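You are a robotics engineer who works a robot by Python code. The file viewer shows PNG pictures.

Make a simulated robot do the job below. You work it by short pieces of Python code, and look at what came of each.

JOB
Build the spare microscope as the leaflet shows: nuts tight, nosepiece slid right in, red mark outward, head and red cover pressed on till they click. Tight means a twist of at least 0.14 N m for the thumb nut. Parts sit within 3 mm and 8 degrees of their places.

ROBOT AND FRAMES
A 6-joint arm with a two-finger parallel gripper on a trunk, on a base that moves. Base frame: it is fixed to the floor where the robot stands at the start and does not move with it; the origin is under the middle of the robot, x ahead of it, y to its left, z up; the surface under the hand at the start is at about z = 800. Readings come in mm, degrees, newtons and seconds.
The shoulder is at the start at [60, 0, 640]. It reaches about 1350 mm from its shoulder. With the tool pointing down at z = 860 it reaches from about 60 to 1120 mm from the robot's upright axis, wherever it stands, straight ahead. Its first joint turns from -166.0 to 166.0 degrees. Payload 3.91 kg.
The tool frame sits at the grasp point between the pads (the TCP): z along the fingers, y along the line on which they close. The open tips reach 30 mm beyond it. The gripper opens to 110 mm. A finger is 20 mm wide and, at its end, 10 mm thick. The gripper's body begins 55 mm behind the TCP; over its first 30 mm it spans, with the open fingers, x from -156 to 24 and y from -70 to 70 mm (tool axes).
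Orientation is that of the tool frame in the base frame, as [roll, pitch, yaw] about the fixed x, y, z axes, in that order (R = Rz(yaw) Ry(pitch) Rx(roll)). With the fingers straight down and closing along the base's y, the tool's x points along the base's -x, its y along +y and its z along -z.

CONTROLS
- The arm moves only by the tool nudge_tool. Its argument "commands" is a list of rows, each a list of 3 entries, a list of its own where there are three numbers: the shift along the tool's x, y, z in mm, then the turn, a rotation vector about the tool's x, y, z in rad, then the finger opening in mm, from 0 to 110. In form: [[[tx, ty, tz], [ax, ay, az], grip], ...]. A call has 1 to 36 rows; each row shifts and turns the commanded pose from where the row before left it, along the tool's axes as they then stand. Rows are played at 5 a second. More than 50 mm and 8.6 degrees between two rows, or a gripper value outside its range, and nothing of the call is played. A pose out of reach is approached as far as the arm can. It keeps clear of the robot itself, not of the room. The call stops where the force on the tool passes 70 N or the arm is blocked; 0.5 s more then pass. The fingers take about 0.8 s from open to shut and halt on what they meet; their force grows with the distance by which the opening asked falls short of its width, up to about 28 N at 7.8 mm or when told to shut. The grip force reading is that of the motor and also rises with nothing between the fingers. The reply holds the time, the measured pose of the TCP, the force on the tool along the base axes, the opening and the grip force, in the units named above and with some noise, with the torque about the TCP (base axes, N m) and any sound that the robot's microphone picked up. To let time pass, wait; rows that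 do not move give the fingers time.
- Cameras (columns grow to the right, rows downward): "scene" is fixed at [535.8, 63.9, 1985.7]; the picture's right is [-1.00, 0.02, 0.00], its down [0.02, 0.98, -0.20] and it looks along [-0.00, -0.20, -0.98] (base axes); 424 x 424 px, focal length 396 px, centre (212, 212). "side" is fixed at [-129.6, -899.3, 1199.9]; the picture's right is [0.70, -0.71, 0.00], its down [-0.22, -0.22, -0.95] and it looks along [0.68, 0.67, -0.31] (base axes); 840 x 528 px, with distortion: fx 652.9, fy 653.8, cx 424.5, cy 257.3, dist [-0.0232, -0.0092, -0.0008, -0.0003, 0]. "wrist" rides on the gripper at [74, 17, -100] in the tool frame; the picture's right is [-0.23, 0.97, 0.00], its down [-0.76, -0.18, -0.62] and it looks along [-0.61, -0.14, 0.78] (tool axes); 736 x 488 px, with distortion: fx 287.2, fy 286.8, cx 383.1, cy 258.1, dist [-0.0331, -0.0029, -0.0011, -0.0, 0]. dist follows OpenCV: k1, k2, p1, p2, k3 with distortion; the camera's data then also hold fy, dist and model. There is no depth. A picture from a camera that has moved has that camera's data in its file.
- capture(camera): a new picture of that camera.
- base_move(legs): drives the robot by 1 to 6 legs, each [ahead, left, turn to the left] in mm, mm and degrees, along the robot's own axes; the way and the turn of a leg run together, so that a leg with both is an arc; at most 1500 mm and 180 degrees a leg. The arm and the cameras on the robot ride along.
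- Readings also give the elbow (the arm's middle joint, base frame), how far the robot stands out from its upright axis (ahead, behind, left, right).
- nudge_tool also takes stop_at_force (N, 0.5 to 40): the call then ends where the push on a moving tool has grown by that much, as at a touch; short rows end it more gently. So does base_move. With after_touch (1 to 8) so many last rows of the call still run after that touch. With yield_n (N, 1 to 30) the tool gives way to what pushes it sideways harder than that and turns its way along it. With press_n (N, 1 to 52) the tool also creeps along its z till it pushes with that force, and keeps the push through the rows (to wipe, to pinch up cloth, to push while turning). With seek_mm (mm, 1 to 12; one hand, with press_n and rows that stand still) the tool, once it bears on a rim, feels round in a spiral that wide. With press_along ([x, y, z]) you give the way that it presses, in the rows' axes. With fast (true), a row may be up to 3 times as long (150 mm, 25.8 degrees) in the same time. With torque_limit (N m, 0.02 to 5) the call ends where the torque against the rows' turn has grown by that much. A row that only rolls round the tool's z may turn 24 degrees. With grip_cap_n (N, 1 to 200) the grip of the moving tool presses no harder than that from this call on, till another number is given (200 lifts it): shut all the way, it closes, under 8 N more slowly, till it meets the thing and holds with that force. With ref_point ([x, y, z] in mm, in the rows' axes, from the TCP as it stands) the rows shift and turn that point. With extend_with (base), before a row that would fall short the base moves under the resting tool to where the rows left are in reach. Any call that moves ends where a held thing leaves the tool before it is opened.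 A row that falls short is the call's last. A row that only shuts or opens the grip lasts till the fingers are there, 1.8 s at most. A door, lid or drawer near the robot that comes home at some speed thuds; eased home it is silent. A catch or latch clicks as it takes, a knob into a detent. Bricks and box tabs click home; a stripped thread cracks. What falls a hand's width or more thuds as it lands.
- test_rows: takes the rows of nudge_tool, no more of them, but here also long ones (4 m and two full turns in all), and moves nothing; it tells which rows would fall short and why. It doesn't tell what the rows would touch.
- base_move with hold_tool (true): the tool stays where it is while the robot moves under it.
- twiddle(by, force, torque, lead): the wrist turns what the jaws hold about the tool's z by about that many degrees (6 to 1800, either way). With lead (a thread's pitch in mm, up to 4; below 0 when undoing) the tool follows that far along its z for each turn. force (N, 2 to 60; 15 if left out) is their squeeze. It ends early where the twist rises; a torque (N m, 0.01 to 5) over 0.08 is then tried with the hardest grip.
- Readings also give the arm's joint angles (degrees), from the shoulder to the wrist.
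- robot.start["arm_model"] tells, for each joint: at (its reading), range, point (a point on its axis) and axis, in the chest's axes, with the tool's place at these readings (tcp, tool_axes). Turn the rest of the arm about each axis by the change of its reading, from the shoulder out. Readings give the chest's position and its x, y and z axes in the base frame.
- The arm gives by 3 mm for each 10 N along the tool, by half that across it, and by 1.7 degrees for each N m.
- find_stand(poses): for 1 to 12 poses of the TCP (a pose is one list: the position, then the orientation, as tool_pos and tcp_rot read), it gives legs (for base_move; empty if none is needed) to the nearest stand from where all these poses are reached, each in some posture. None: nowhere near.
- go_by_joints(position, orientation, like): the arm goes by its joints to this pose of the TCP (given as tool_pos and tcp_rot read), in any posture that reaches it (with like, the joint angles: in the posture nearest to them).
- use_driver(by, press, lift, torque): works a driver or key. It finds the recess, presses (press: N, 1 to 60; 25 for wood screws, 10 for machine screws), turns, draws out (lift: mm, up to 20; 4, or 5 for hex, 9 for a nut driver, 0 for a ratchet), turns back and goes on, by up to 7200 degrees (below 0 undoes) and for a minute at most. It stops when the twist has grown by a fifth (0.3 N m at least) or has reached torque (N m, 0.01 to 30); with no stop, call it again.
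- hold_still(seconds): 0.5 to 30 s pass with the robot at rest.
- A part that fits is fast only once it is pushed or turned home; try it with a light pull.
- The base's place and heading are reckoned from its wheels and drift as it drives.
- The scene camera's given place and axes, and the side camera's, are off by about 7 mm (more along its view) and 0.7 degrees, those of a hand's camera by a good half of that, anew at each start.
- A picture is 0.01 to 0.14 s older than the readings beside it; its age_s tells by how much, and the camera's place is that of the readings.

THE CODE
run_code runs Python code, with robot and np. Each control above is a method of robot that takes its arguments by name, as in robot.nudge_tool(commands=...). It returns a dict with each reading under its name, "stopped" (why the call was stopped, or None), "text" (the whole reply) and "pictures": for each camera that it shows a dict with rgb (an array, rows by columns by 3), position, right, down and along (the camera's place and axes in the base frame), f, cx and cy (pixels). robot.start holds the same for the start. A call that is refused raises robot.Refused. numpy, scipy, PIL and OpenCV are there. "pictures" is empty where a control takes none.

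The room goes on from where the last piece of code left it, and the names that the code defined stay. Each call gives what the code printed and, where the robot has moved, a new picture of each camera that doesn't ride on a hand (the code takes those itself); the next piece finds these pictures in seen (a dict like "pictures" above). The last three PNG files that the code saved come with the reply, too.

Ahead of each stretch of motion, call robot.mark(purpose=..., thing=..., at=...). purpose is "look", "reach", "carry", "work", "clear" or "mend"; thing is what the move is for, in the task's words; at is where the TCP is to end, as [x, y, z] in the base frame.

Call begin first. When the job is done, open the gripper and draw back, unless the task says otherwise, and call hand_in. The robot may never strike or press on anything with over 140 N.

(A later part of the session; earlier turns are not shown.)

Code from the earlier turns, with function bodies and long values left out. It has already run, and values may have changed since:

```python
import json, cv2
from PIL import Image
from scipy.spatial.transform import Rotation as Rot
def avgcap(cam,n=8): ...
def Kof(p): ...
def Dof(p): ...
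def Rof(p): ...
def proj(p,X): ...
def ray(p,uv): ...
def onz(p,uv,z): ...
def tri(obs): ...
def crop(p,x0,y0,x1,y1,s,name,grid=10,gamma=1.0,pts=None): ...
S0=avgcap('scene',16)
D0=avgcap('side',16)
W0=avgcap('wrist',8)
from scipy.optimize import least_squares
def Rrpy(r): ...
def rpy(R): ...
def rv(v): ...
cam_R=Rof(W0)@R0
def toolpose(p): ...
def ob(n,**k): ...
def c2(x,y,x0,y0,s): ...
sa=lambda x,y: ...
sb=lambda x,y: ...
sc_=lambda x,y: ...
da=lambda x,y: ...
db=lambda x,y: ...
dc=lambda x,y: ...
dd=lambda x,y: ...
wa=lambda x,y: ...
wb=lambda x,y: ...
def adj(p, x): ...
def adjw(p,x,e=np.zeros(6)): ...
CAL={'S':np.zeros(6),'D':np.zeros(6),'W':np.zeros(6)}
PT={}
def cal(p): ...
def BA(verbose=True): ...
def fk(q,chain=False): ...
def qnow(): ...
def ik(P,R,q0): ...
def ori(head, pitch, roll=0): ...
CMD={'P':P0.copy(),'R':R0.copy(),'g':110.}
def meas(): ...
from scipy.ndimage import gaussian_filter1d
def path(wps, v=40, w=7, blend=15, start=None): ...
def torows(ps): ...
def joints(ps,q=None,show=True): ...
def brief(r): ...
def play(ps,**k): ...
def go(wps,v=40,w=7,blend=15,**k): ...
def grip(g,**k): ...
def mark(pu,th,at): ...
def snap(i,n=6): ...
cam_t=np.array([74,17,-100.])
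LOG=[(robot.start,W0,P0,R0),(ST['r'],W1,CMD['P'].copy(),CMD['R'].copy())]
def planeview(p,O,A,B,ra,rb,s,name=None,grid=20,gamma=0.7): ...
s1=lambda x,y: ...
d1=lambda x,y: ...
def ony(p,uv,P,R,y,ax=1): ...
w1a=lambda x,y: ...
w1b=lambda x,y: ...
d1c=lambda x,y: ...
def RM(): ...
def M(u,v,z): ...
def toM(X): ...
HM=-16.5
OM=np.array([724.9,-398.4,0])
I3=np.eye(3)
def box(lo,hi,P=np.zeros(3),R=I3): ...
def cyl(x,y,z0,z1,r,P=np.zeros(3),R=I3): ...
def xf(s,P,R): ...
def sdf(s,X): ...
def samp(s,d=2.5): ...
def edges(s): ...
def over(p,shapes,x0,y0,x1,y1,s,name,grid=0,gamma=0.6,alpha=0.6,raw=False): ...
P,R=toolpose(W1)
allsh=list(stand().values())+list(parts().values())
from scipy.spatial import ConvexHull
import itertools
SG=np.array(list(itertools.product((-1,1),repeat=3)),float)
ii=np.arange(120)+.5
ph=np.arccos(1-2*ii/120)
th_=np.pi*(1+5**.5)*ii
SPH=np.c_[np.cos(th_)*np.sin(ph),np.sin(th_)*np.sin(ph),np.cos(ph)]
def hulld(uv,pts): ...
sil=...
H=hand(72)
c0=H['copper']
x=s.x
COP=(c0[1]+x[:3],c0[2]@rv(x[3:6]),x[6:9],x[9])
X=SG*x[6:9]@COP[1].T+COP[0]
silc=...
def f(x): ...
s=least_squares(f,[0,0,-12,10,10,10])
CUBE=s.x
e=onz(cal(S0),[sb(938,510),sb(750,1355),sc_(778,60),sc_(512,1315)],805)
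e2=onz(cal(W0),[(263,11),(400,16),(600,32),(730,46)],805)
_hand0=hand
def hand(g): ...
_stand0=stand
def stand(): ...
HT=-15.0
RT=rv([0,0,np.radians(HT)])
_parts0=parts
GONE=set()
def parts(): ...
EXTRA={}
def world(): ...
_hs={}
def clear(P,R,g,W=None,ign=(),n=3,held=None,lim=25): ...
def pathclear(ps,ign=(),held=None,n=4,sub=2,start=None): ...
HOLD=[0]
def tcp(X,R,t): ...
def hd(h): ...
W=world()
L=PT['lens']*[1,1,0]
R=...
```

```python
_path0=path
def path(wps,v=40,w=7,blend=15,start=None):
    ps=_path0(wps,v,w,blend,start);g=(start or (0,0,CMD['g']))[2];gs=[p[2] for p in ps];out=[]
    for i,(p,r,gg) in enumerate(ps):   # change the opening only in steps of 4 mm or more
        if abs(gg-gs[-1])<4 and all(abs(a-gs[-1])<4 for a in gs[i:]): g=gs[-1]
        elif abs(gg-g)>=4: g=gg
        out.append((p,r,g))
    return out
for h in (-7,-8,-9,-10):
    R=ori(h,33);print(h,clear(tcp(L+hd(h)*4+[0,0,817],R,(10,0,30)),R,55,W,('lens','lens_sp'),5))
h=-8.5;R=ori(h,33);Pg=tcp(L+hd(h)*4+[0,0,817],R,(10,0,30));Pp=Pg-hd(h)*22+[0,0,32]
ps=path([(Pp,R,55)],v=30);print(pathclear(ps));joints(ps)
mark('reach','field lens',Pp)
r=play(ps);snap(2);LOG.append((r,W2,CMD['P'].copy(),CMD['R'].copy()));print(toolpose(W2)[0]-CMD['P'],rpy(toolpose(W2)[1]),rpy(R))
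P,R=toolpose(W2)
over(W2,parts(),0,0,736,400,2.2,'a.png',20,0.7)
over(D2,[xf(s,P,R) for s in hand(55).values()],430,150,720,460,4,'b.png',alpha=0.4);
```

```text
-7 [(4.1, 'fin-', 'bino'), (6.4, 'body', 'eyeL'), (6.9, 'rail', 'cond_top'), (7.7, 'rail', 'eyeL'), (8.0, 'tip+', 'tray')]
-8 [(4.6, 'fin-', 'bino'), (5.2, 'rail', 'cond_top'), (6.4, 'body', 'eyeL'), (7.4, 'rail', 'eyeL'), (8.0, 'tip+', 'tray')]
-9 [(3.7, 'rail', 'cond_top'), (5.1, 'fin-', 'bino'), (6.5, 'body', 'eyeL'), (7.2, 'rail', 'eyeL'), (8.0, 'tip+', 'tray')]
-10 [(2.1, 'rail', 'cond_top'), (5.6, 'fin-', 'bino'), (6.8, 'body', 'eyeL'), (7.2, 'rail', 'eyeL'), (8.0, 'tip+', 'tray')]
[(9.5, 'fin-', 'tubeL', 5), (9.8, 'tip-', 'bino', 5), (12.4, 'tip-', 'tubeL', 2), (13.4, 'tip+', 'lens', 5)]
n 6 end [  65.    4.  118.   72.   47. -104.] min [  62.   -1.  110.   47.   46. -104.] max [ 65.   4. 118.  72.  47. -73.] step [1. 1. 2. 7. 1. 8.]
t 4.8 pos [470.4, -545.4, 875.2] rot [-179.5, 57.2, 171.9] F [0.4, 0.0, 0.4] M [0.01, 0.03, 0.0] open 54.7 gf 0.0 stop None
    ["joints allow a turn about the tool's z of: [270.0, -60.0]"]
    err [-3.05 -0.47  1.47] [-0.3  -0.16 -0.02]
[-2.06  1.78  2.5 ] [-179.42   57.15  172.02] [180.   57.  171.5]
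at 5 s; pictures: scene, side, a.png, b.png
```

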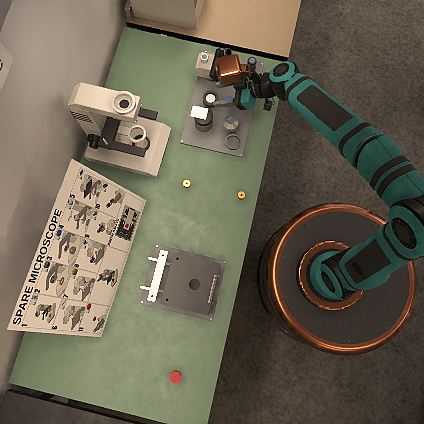

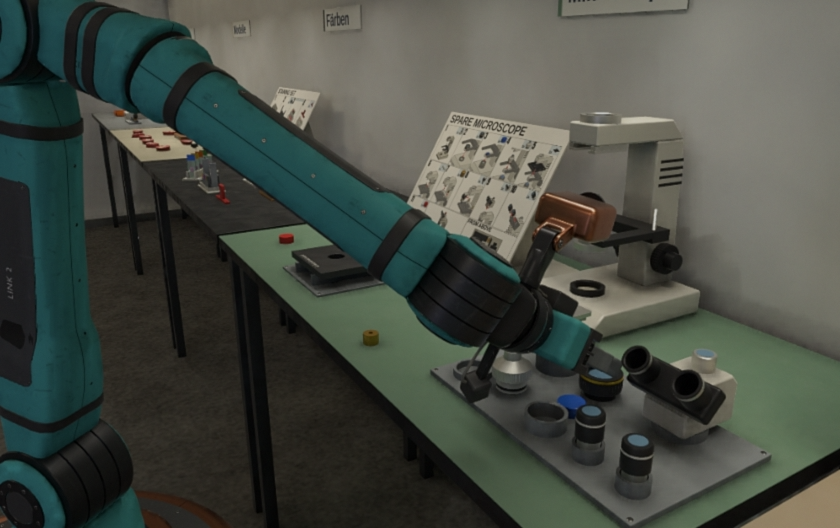

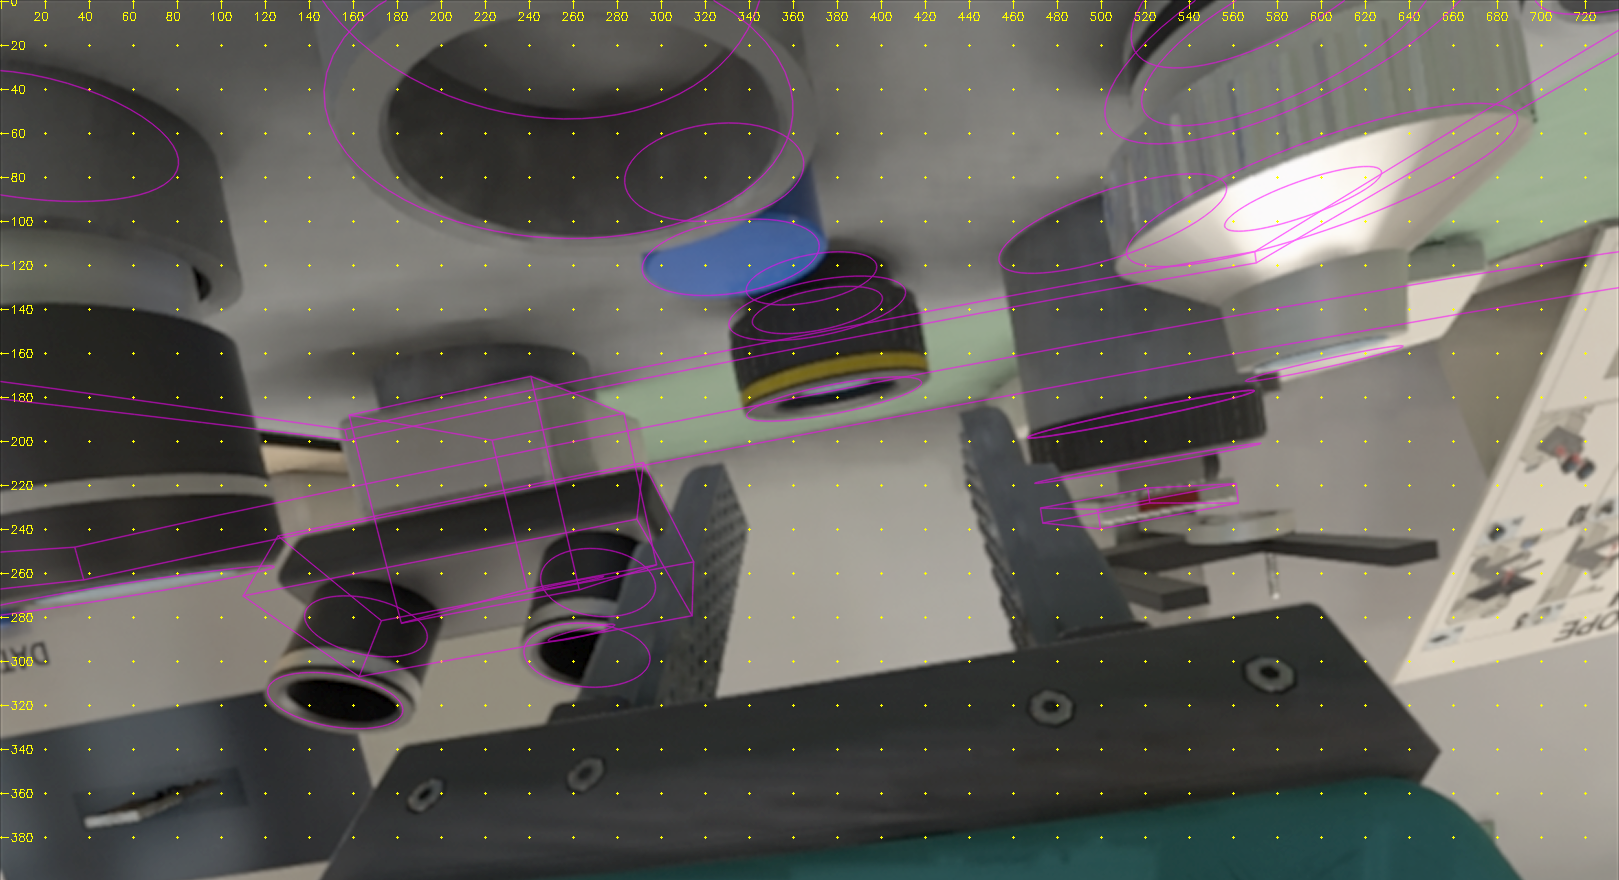

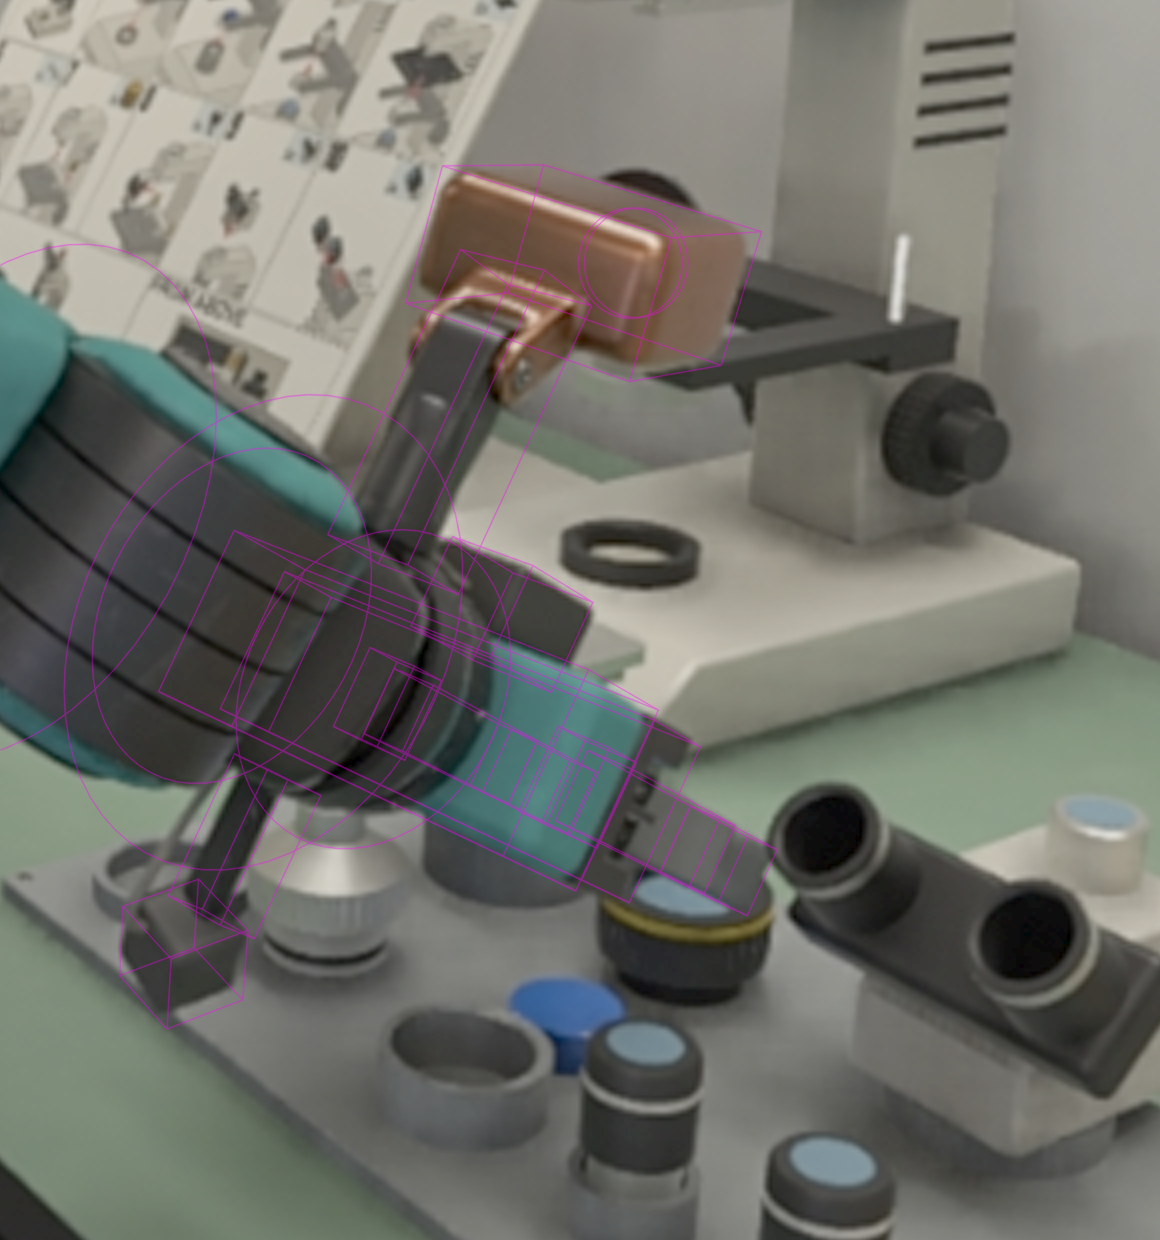

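```python
from scipy.ndimage import map_coordinates, gaussian_filter
def circ(c,r,a0=0,a1=360,R=I3,n=60):
    t=np.radians(np.linspace(a0,a1,n));return np.array(c,float)+np.c_[r*np.cos(t),r*np.sin(t),0*t]@R.T
def seg(a,b,n=30): return np.linspace(np.array(a,float),np.array(b,float),n)
def findedge(p,uv,rng=2.5,thr=3):
    if '_f' not in p: p['_f']=gaussian_filter(p['rgb'].astype(float),(0.5,0.5,0))
    t=np.gradient(uv,axis=0);t/=np.linalg.norm(t,axis=1)[:,None]+1e-9;n=np.c_[t[:,1],-t[:,0]];s=np.arange(-rng-.5,rng+.51,0.1)
    Q=uv[:,None]+n[:,None]*s[None,:,None]
    I=np.stack([map_coordinates(p['_f'][...,c],[Q[...,1],Q[...,0]],order=1,mode='nearest') for c in range(3)],-1)
    G=np.linalg.norm(gaussian_filter1d(I,5,axis=1,order=1,mode='nearest'),axis=2)*10;k=(G*np.exp(-(s/(2*rng))**2))[:,5:-5].argmax(1)+5;g=G[np.arange(len(uv)),k]
    h,w=p['rgb'].shape[:2]
    ok=(g>thr)&(k>5)&(k<len(s)-6)&(uv[:,0]>2)&(uv[:,1]>2)&(uv[:,0]<w-3)&(uv[:,1]<h-3)
    return uv+n*s[k][:,None],n,ok
def fitcurves(fn,x0,sig=None,rngs=(3,2,1.5),name=None,thr=3,s=None):
    # fn(x) -> list of (calibrated picture, 3D polyline)
    x=np.array(x0,float);x0=x.copy();sig=np.full(len(x),30.) if sig is None else np.array(sig,float)
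    for rng in rngs:
        E=[findedge(p,proj(p,X),rng,thr) for p,X in fn(x)]
        def f(y): return np.concatenate([((proj(p,X)-e)*n).sum(1)[ok] for (p,X),(e,n,ok) in zip(fn(y),E)]+[(y-x0)/sig])
        so=least_squares(lambda d:f(x+d),np.zeros(len(x)),loss='cauchy',f_scale=0.5,diff_step=None);x=x+so.x
    print('fit',x.round(2),'med',np.median(abs(so.fun)).round(2),'n',len(so.fun))
    if name:
        cur=fn(x);ims=[];ps=[]
        for p,_ in cur:
            if not any(p is q for q in ps): ps.append(p)
        for p in ps:
            uv=np.vstack([proj(q,X) for q,X in cur if q is p]);lo=(uv.min(0)-8).astype(int);hi=(uv.max(0)+8).astype(int);k=(s or min(900,1500//len(ps)))/max(hi-lo)
            ims.append(crop(p,lo[0],lo[1],hi[0],hi[1],k,None,0,0.6,uv))
        h=max(i.shape[0] for i in ims);Image.fromarray(np.hstack([np.pad(i,((0,h-i.shape[0]),(0,4),(0,0))) for i in ims])).save(name)
    return x
def near(p,c): d=p['position']-c;return np.degrees(np.arctan2(d[1],d[0]))
def cylsil(p,c,r,z0,z1,R=I3,n=20):
    c=np.array(c,float);d=R.T@(p['position']-c);a=np.arctan2(d[1],d[0]);b=np.arccos(min(1,r/np.hypot(d[0],d[1])))
    return [(p,seg(c+R@[r*np.cos(a+s*b),r*np.sin(a+s*b),z0],c+R@[r*np.cos(a+s*b),r*np.sin(a+s*b),z1],n)) for s in(-1,1)]
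cs=[cal(p) for p in(W0,W1,W2,D0)]
xl=fitcurves(lambda x:[(p,circ(x[:3],x[3])) for p in cs]+[(p,circ(x[:3],x[4])) for p in cs[1:]]+[(p,circ((x[0],x[1],x[5]),x[6],-100,70)) for p in (cs[1],)]+[(cs[0],circ((x[0],x[1],x[5]),x[6]))],[*PT['lens'][:2],840,23,16,836.3,14],name='a.png',rngs=(2,1.5,1))
xf_=fitcurves(lambda x:[(p,circ(x[:3],x[3])) for p in (cs[0],cs[3])]+[(cs[2],circ(x[:3],x[3],-100,160))],[*PT['filter'],15],name='b.png')
P,R=toolpose(W2)
a=over(S2,[xf(hand(55)[k],P,R) for k in('copper','clens')],205,45,265,95,12,None);b=over(D2,[xf(hand(55)[k],P,R) for k in('copper','clens')],530,180,630,255,8,None);Image.fromarray(np.hstack([a,b])).save('c.png')
```

```text
fit [ 511.15 -550.51  839.18   24.91   16.16  835.96   14.42] med 0.15 n 546
fit [ 452.48 -547.99  823.35   15.44] med 0.24 n 184
at 5 s; pictures: a.png, b.png, c.png
```

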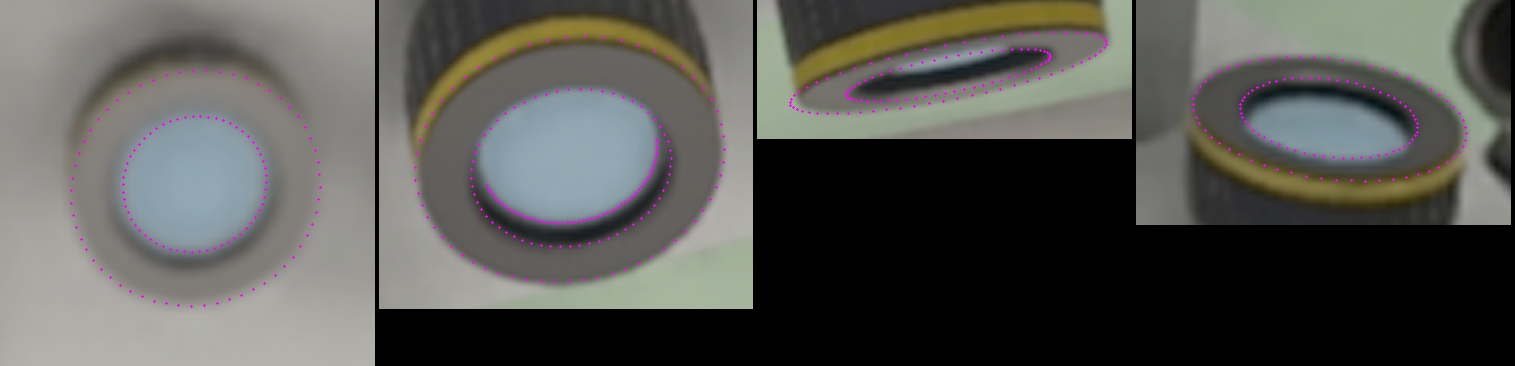

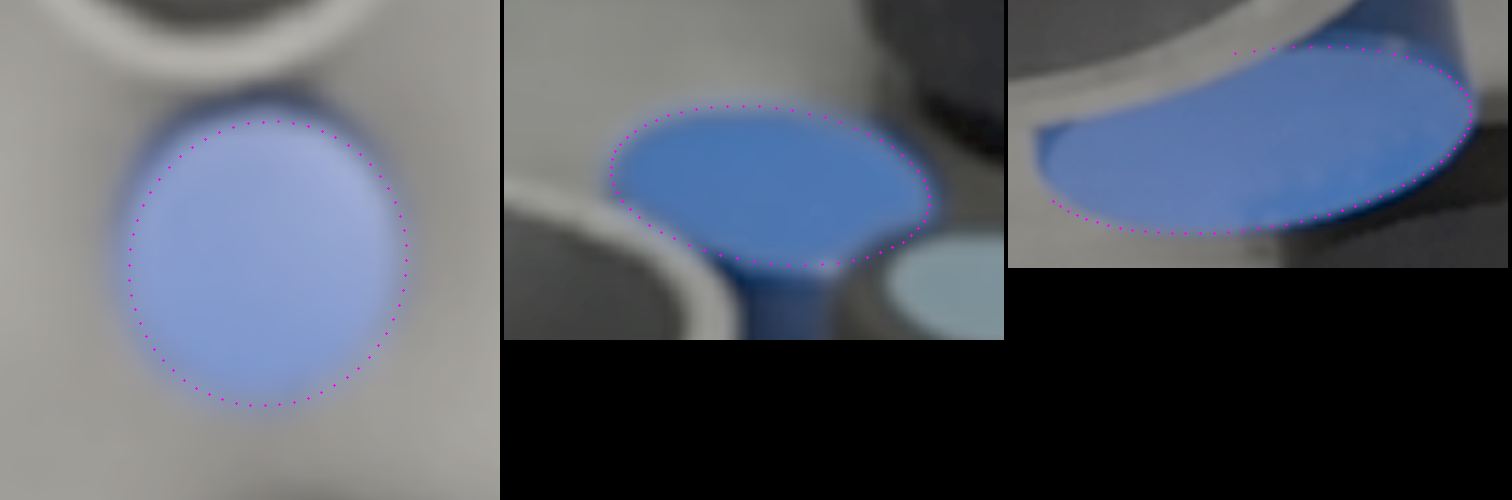

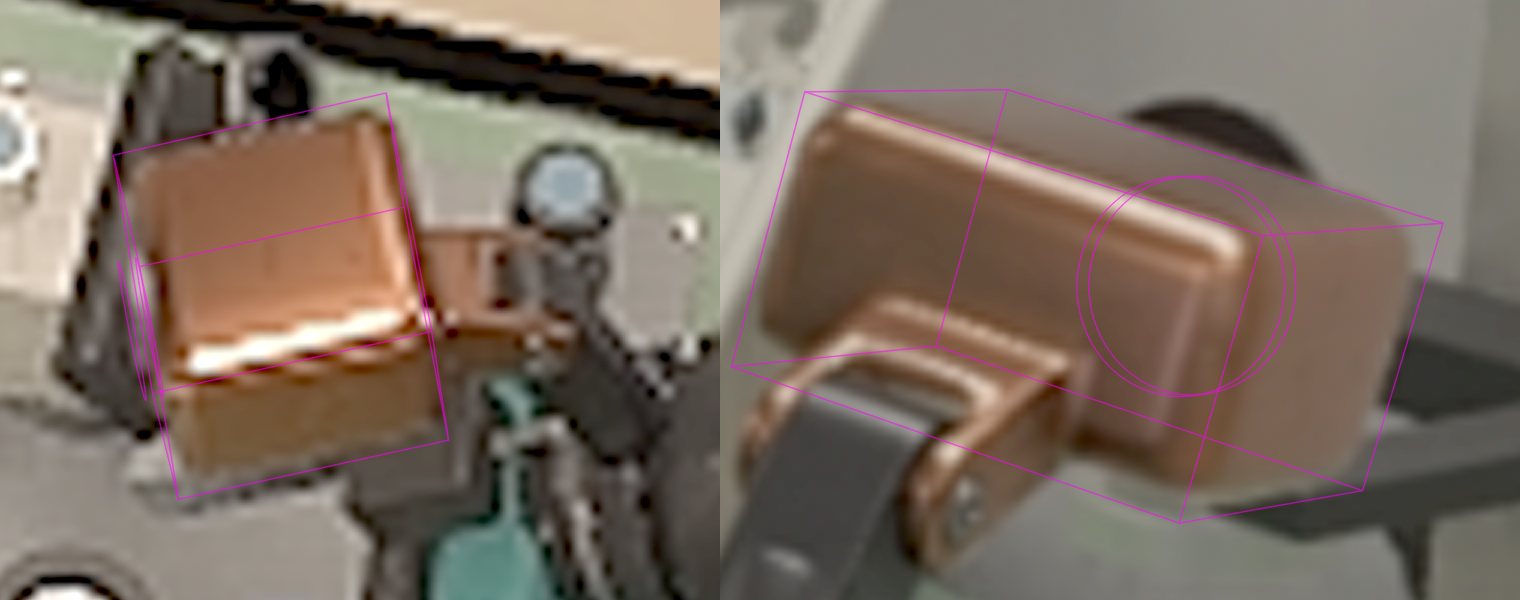

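```python
_hand1=hand
def hand(g):
    H=_hand1(g);H['clens']=cyl(0,0,29,36,25,COP[0],COP[1]);return H
_hs.clear()
def now():
    return toolpose(robot.capture(camera='wrist')['pictures']['wrist'])
def sync(show=True):
    P,R=now()
    if show: print('sync',P-CMD['P'],np.degrees(Rot.from_matrix(R@CMD['R'].T).as_rotvec()),'M',toM(P),'read-cam',meas()[0]-P)
    CMD['P'],CMD['R']=P,R
sync()
L=np.array([511.15,-550.5,0]);h=-8;R=ori(h,33);Pg=tcp(L+hd(h)*4+[0,0,817],R,(10,0,30))
ps=path([((CMD['P']+Pg)/2+[3,0,3],R,59),(Pg,R,59)],v=14);print(pathclear(ps,('lens','lens_sp')))
mark('reach','field lens',Pg)
r=play(ps);sync()
if not r['stopped'] and np.linalg.norm(r['ft_force'])<3: r=grip(0)
snap(3);P,R=toolpose(W3);print(P-Pg)
over(W3,[cyl(*L[:2],817,839.2,25)],200,80,736,360,3,'a.png',20,0.6)
crop(D3,430,200,720,460,4,'b.png',0,0.6);
```

```text
sync [-2.06  1.78  2.5 ] [-0.34 -0.1   0.03] M [-201.95 -210.79  876.22] read-cam [-1.   -2.25 -1.02]
[(2.7, 'fin-', 'bino', 4), (5.0, 'rail', 'cond_top', 4), (6.5, 'body', 'eyeL', 4), (7.6, 'rail', 'eyeL', 4)]
t 6.2 pos [495.7, -550.4, 842.4] rot [179.4, 56.9, 171.6] F [-1.0, 1.2, -0.1] M [0.0, 0.05, 0.04] open 58.9 gf 0.0 stop None
    ["joints allow a turn about the tool's z of: [280.0, -60.0]"]
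    err [ 0.11 -2.09  0.67] [0.34 0.05 0.1 ]
sync [-0.46 -0.88 -0.14] [0.36 0.05 0.22] M [-177.48 -209.84  841.59] read-cam [ 0.57 -1.21  0.81]
t 7.3 pos [495.9, -550.5, 842.6] rot [179.8, 57.0, 171.9] F [0.3, -0.3, 2.3] M [-0.02, -0.03, 0.02] open 49.3 gf 27.9 stop None
    ['mean force: [-0.39, -0.06, 0.94]', "joints allow a turn about the tool's z of: [280.0, -60.0]"]
    err [ 0.77 -1.31  1.01] [-0.25 -0.06 -0.15]
[-0.24 -1.05  0.1 ]
at 7 s; pictures: scene, side, a.png, b.png
```

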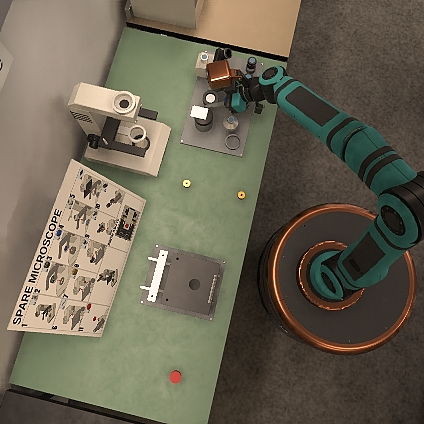

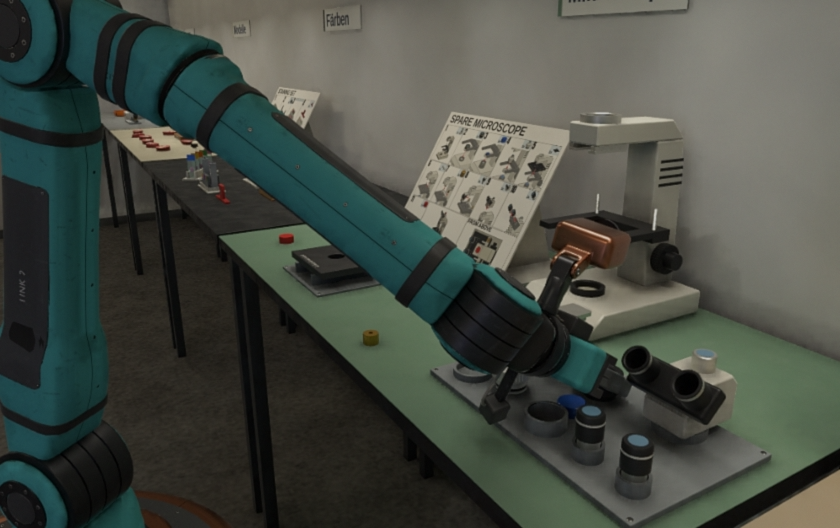

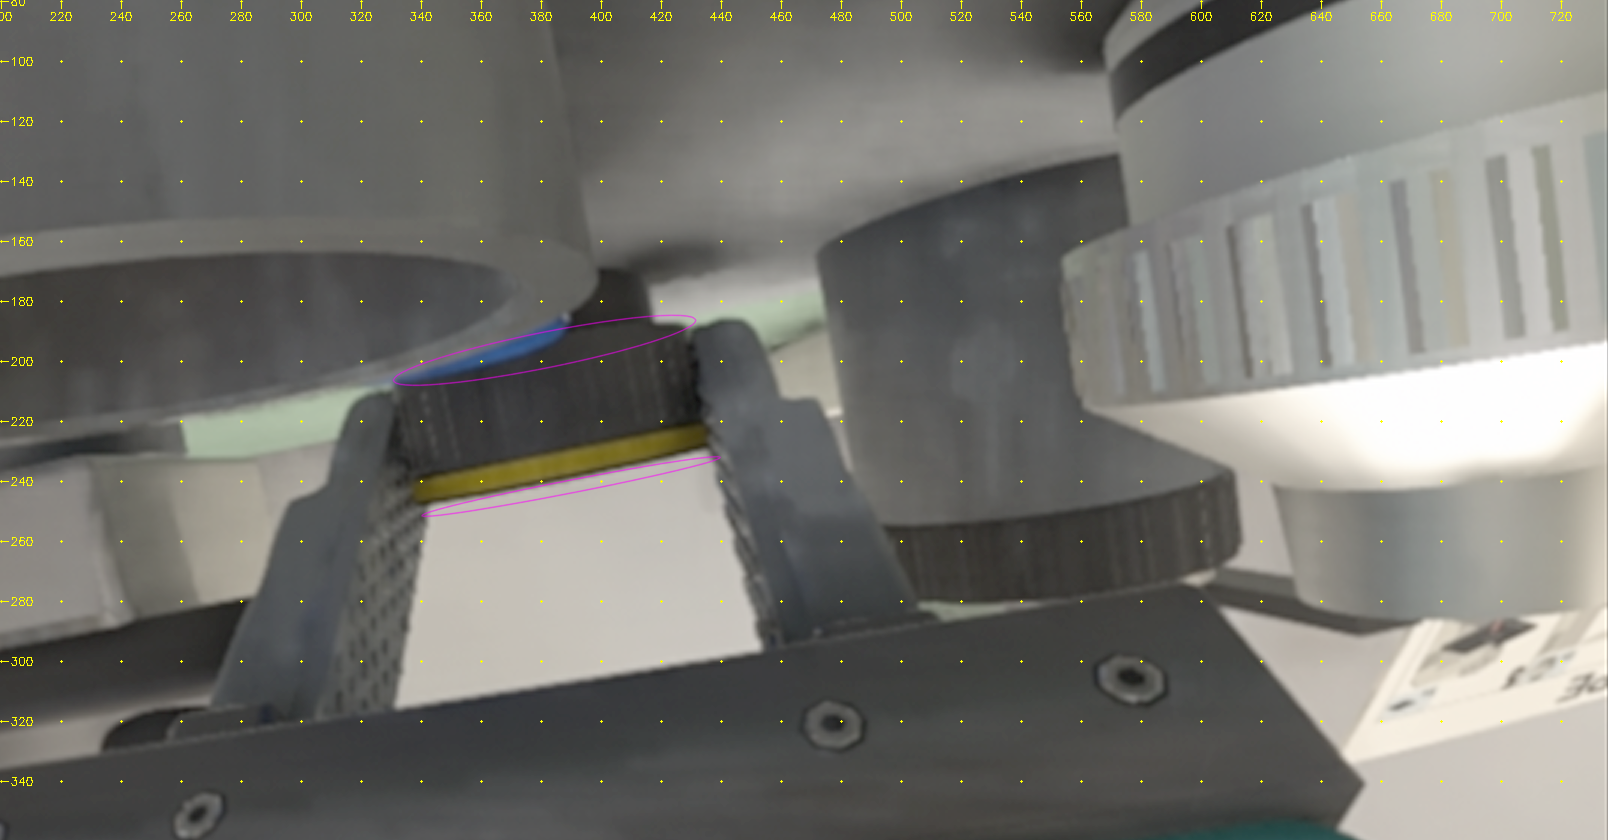

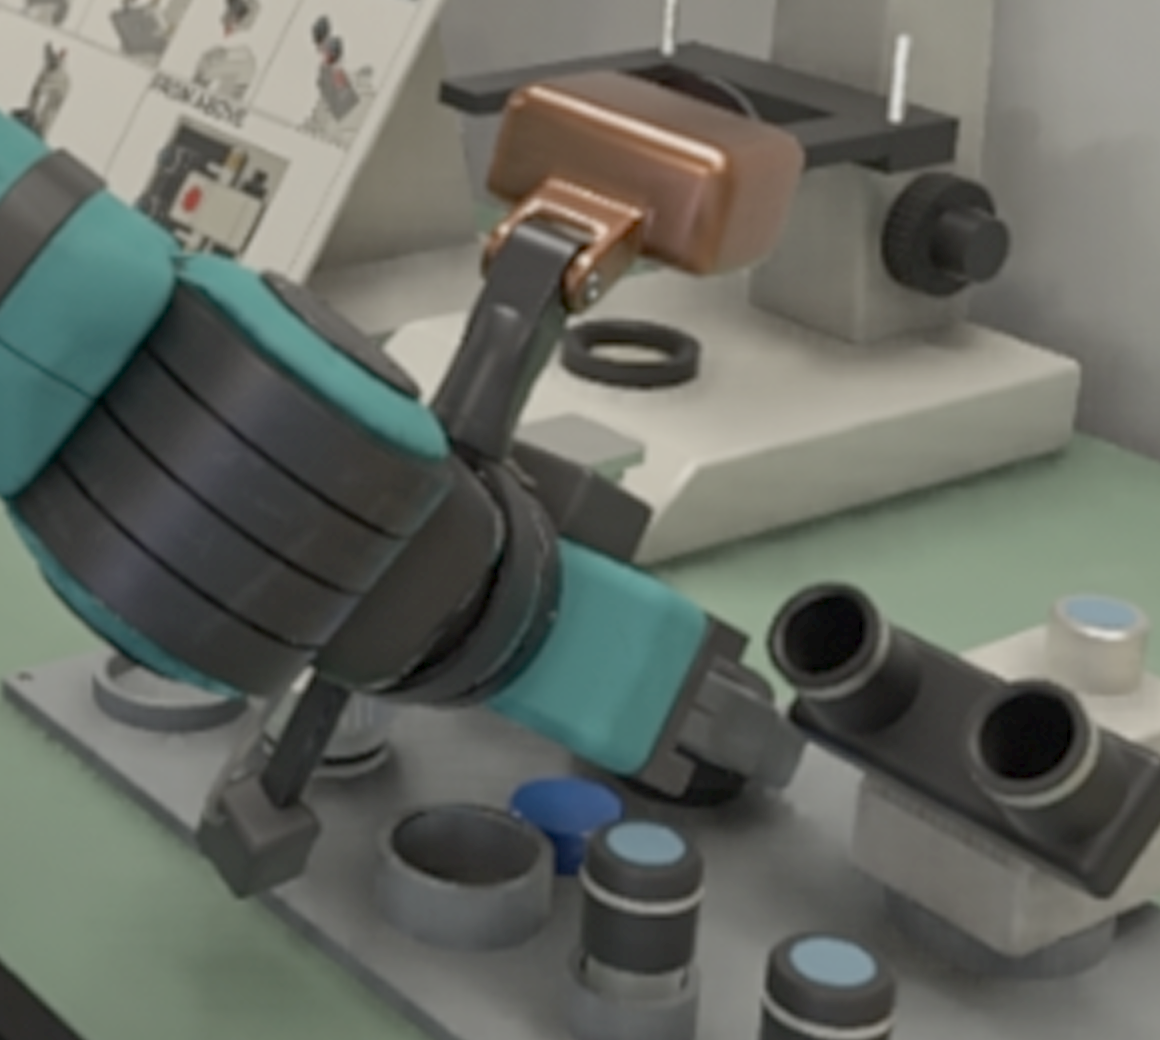

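```python
P,R=toolpose(W3);GONE|={'lens','lens_sp'};HOLD[0]=50
Lc=L+[0,0,809];Lc=Lc-R[:,1]*((Lc-P)@R[:,1])
OBJ={'t':R.T@(Lc-P),'R':R.T@rv([0,0,np.radians(-8)])};print(OBJ['t'])
def heldsh(d): return {k:xf(s,OBJ['t'],OBJ['R']) for k,s in d.items()}
LENS={'h_sp':cyl(0,0,0,8,17),'h_body':cyl(0,0,8,30,25)}
def at(X,R): return tcp(X,R,OBJ['t'])
Rp=ori(HM+2,31)
ps=path([(at(Lc+[-16,2,38],R),R,0),(at(Lc+[-14,8,92],R),R,0),(at(M(-150,-90,901),Rp),ori(-11,33),0),(at(M(-115,-10,890),Rp),Rp,0),(at(M(-75,0,862),Rp),Rp,0)],v=32,blend=30)
print(pathclear(ps,held=heldsh(LENS),n=8));joints(ps)
mark('carry','field lens',at(M(0,0,843),Rp))
r=play(ps);sync();snap(4);P,R=toolpose(W4)
hs=[xf(s,P,R) for s in heldsh(LENS).values()]
over(W4,hs+list(stand().values()),200,60,736,360,3,'a.png',20,0.6,0.4)
over(D4,hs,430,90,720,380,4.5,'b.png',0,0.6);
```

```text
[18.85  0.   31.19]
[(5.5, 'h_sp', 'tray', 0), (6.1, 'fin-', 'bino', 0), (9.5, 'h_sp', 'table', 0), (10.1, 'fin-', 'tubeL', 1), (10.4, 'rail', 'eyeL', 0), (10.5, 'rail', 'cond_top', 0), (11.3, 'tip-', 'bino', 1), (11.8, 'body', 'eyeL', 0)]
n 13 end [ 39.  -2. 122.  81.  21. -94.] min [  39.   -6.  114.   67.   21. -106.] max [ 64.   6. 123.  81.  49. -88.] step [4. 2. 2. 4. 4. 4.]
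t 9.9 pos [610.1, -372.7, 912.1] rot [-179.1, 58.6, 166.0] F [-0.1, 0.4, -0.7] M [0.02, -0.03, -0.03] open 0.1 gf 20.9 stop stopped in row 12: the held thing left the tool; the commanded pose is now the measured one
    ["joints allow a turn about the tool's z of: [260.0, -80.0]", 'stopped in row 12: the held thing left the tool; the commanded pose is now the measured one']
    err [-26.4    0.13  17.88] [-0.35  0.5  -0.27]
sync [-0.29 -0.03  0.8 ] [ 0.09 -0.23  0.06] M [-117.64   -8.08  912.9 ] read-cam [ 0.29  0.03 -0.8 ]
at 10 s; pictures: scene, side, a.png, b.png
```

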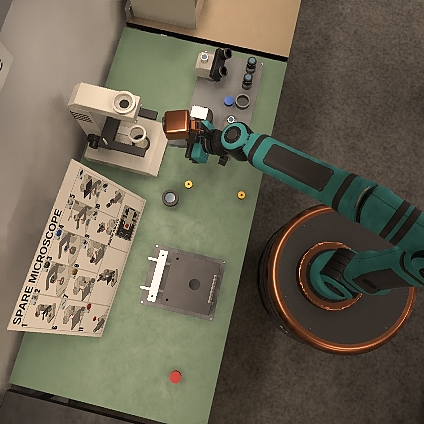

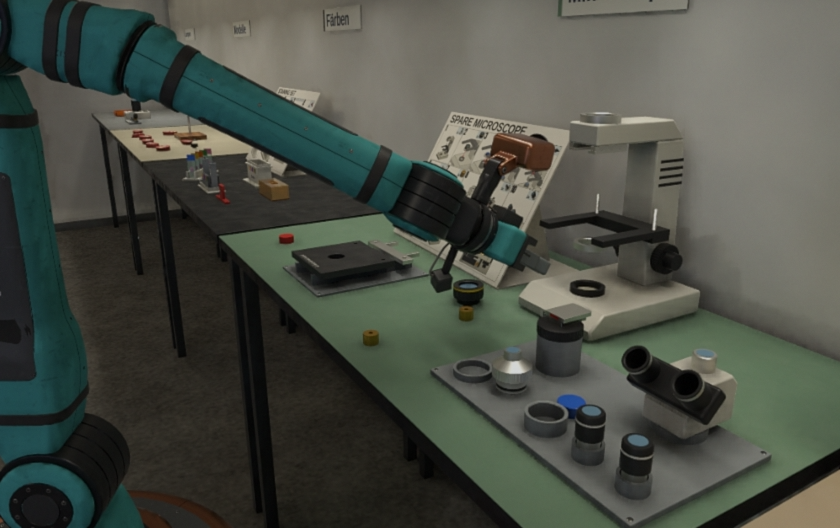

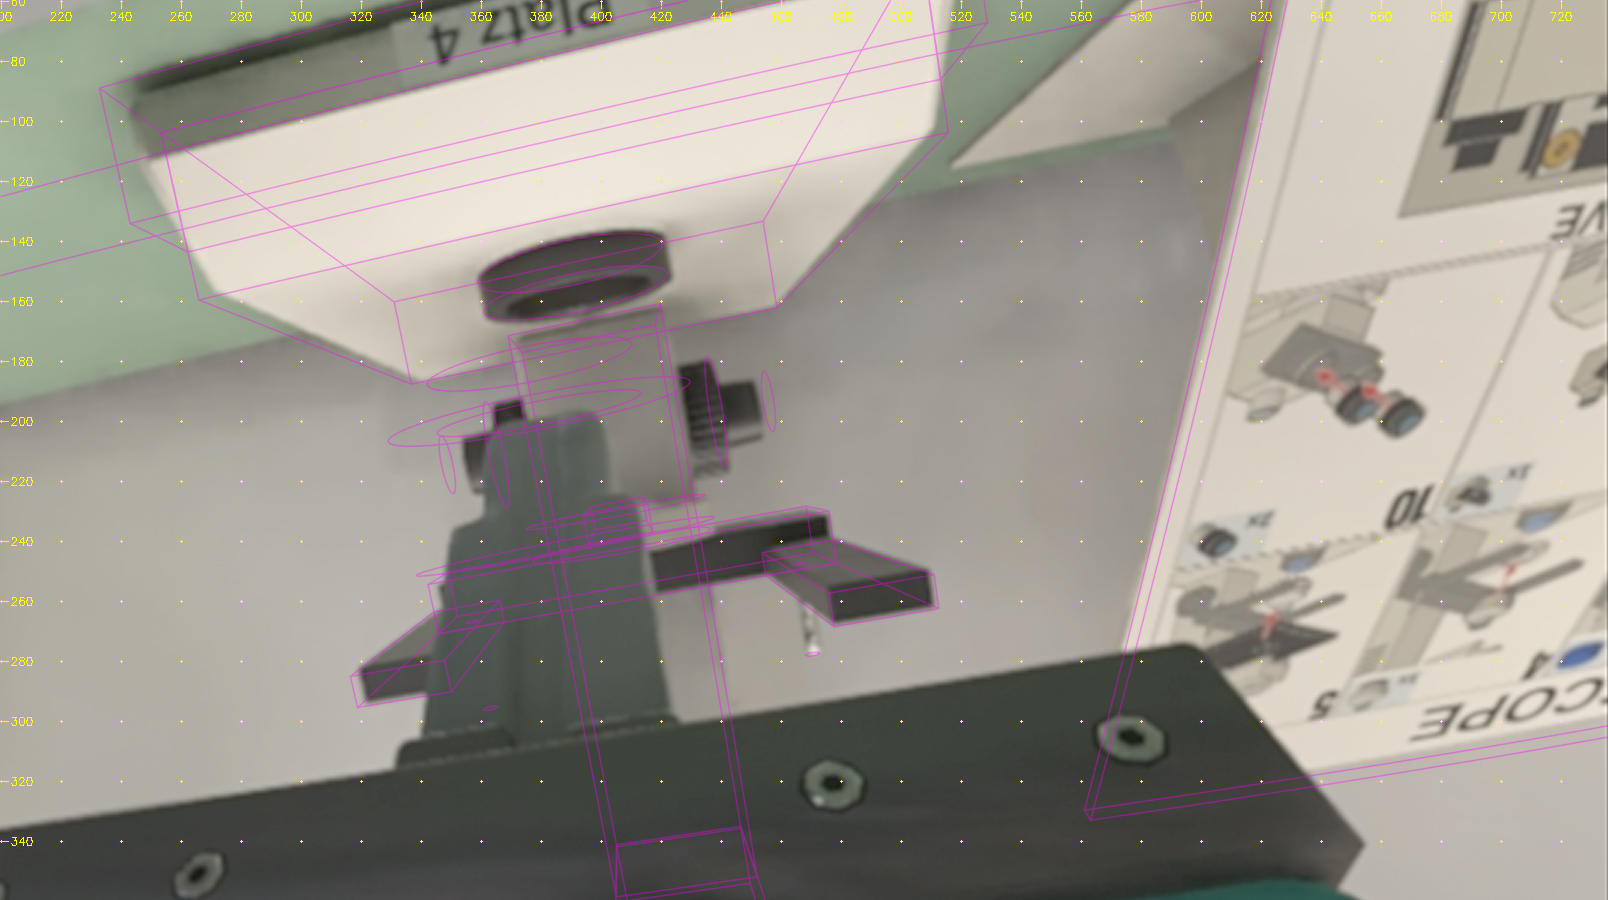

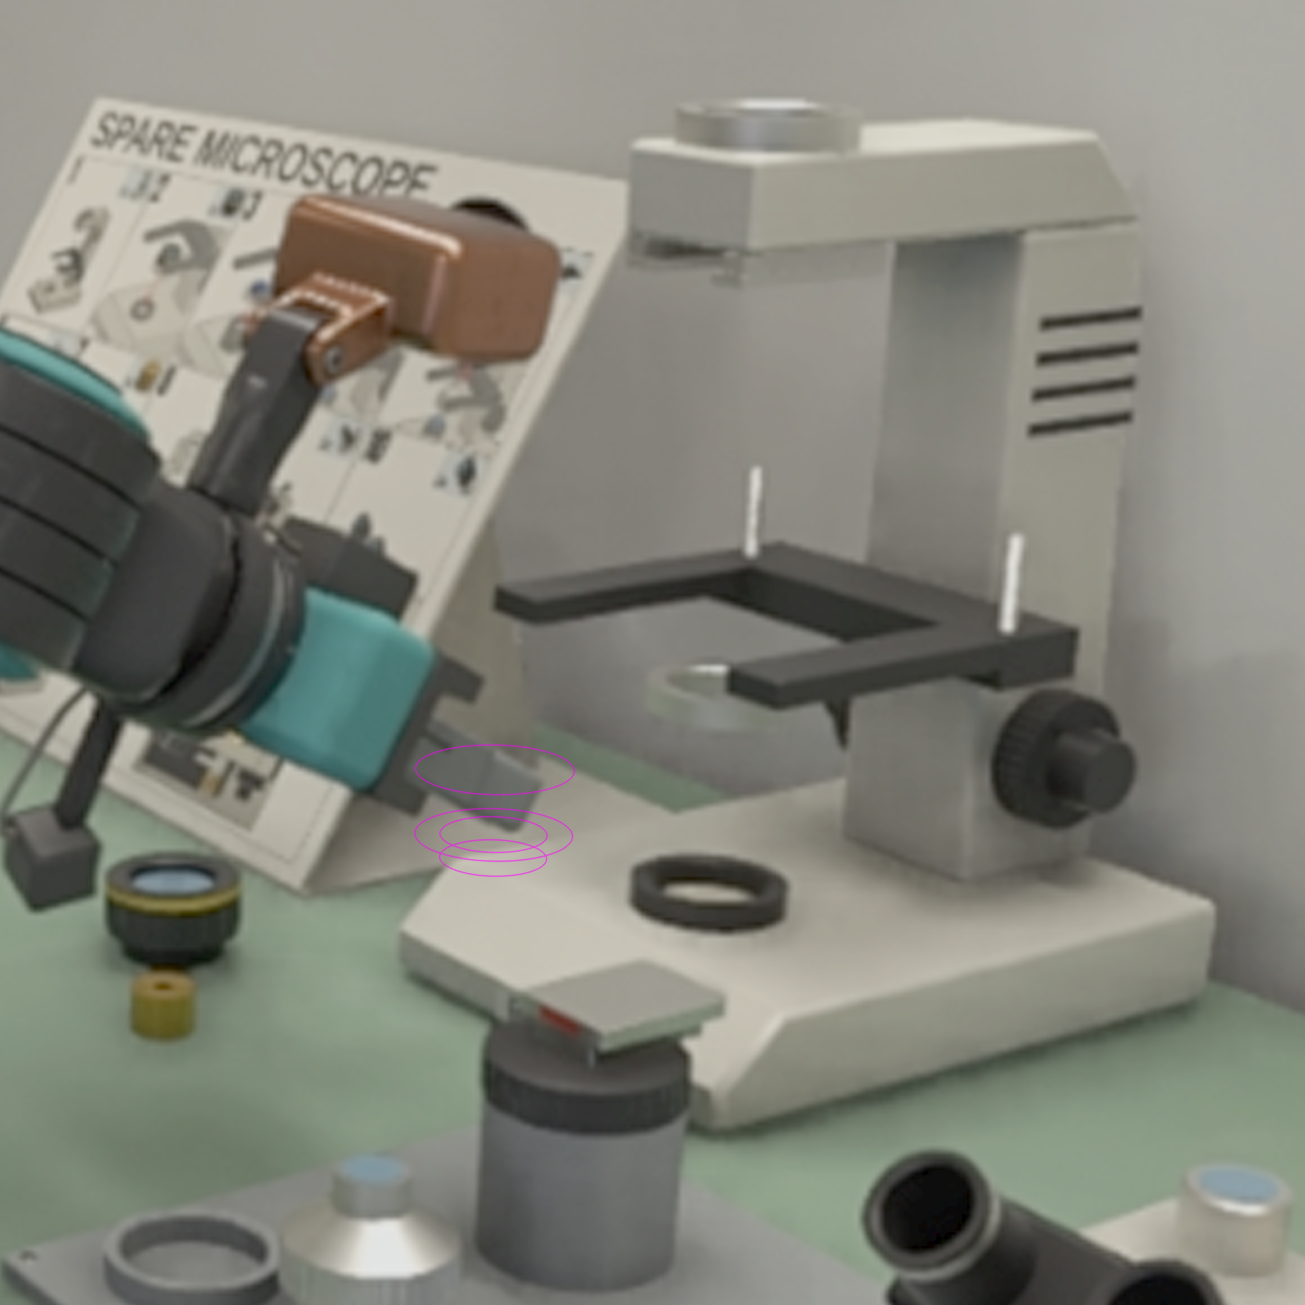

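```python
HOLD[0]=0
d=np.abs(D4['rgb'].astype(int)-D0['rgb'])*4;a=crop(np.clip(d,0,255).astype(np.uint8),340,260,790,528,3,None,0)
Image.fromarray(a).save('a.png')
P,R=toolpose(W3);hh=hand(49.3)
a=over(D3,[xf(hh[k],P,R) for k in('tip-','fin-')]+[cyl(*L[:2],817,839.2,25)],570,345,645,410,10,None,0,0.45,0.4);b=crop(D3,570,345,645,410,10,None,0,0.45)
c=over(S3,[xf(hh[k],P,R) for k in('tip-','tip+')]+[cyl(*L[:2],817,839.2,25)],190,75,240,118,15,None,0,0.6,0.4);e=crop(W3,310,150,460,279,5,None,0,0.45)
Image.fromarray(np.vstack([np.hstack([a,b]),np.hstack([c,e])])).save('b.png')
crop(W4['rgb'][::-1,::-1].copy(),0,150,330,488,4,'c.png',0,0.9);
```

```text
at 10 s; pictures: a.png, b.png, c.png
```

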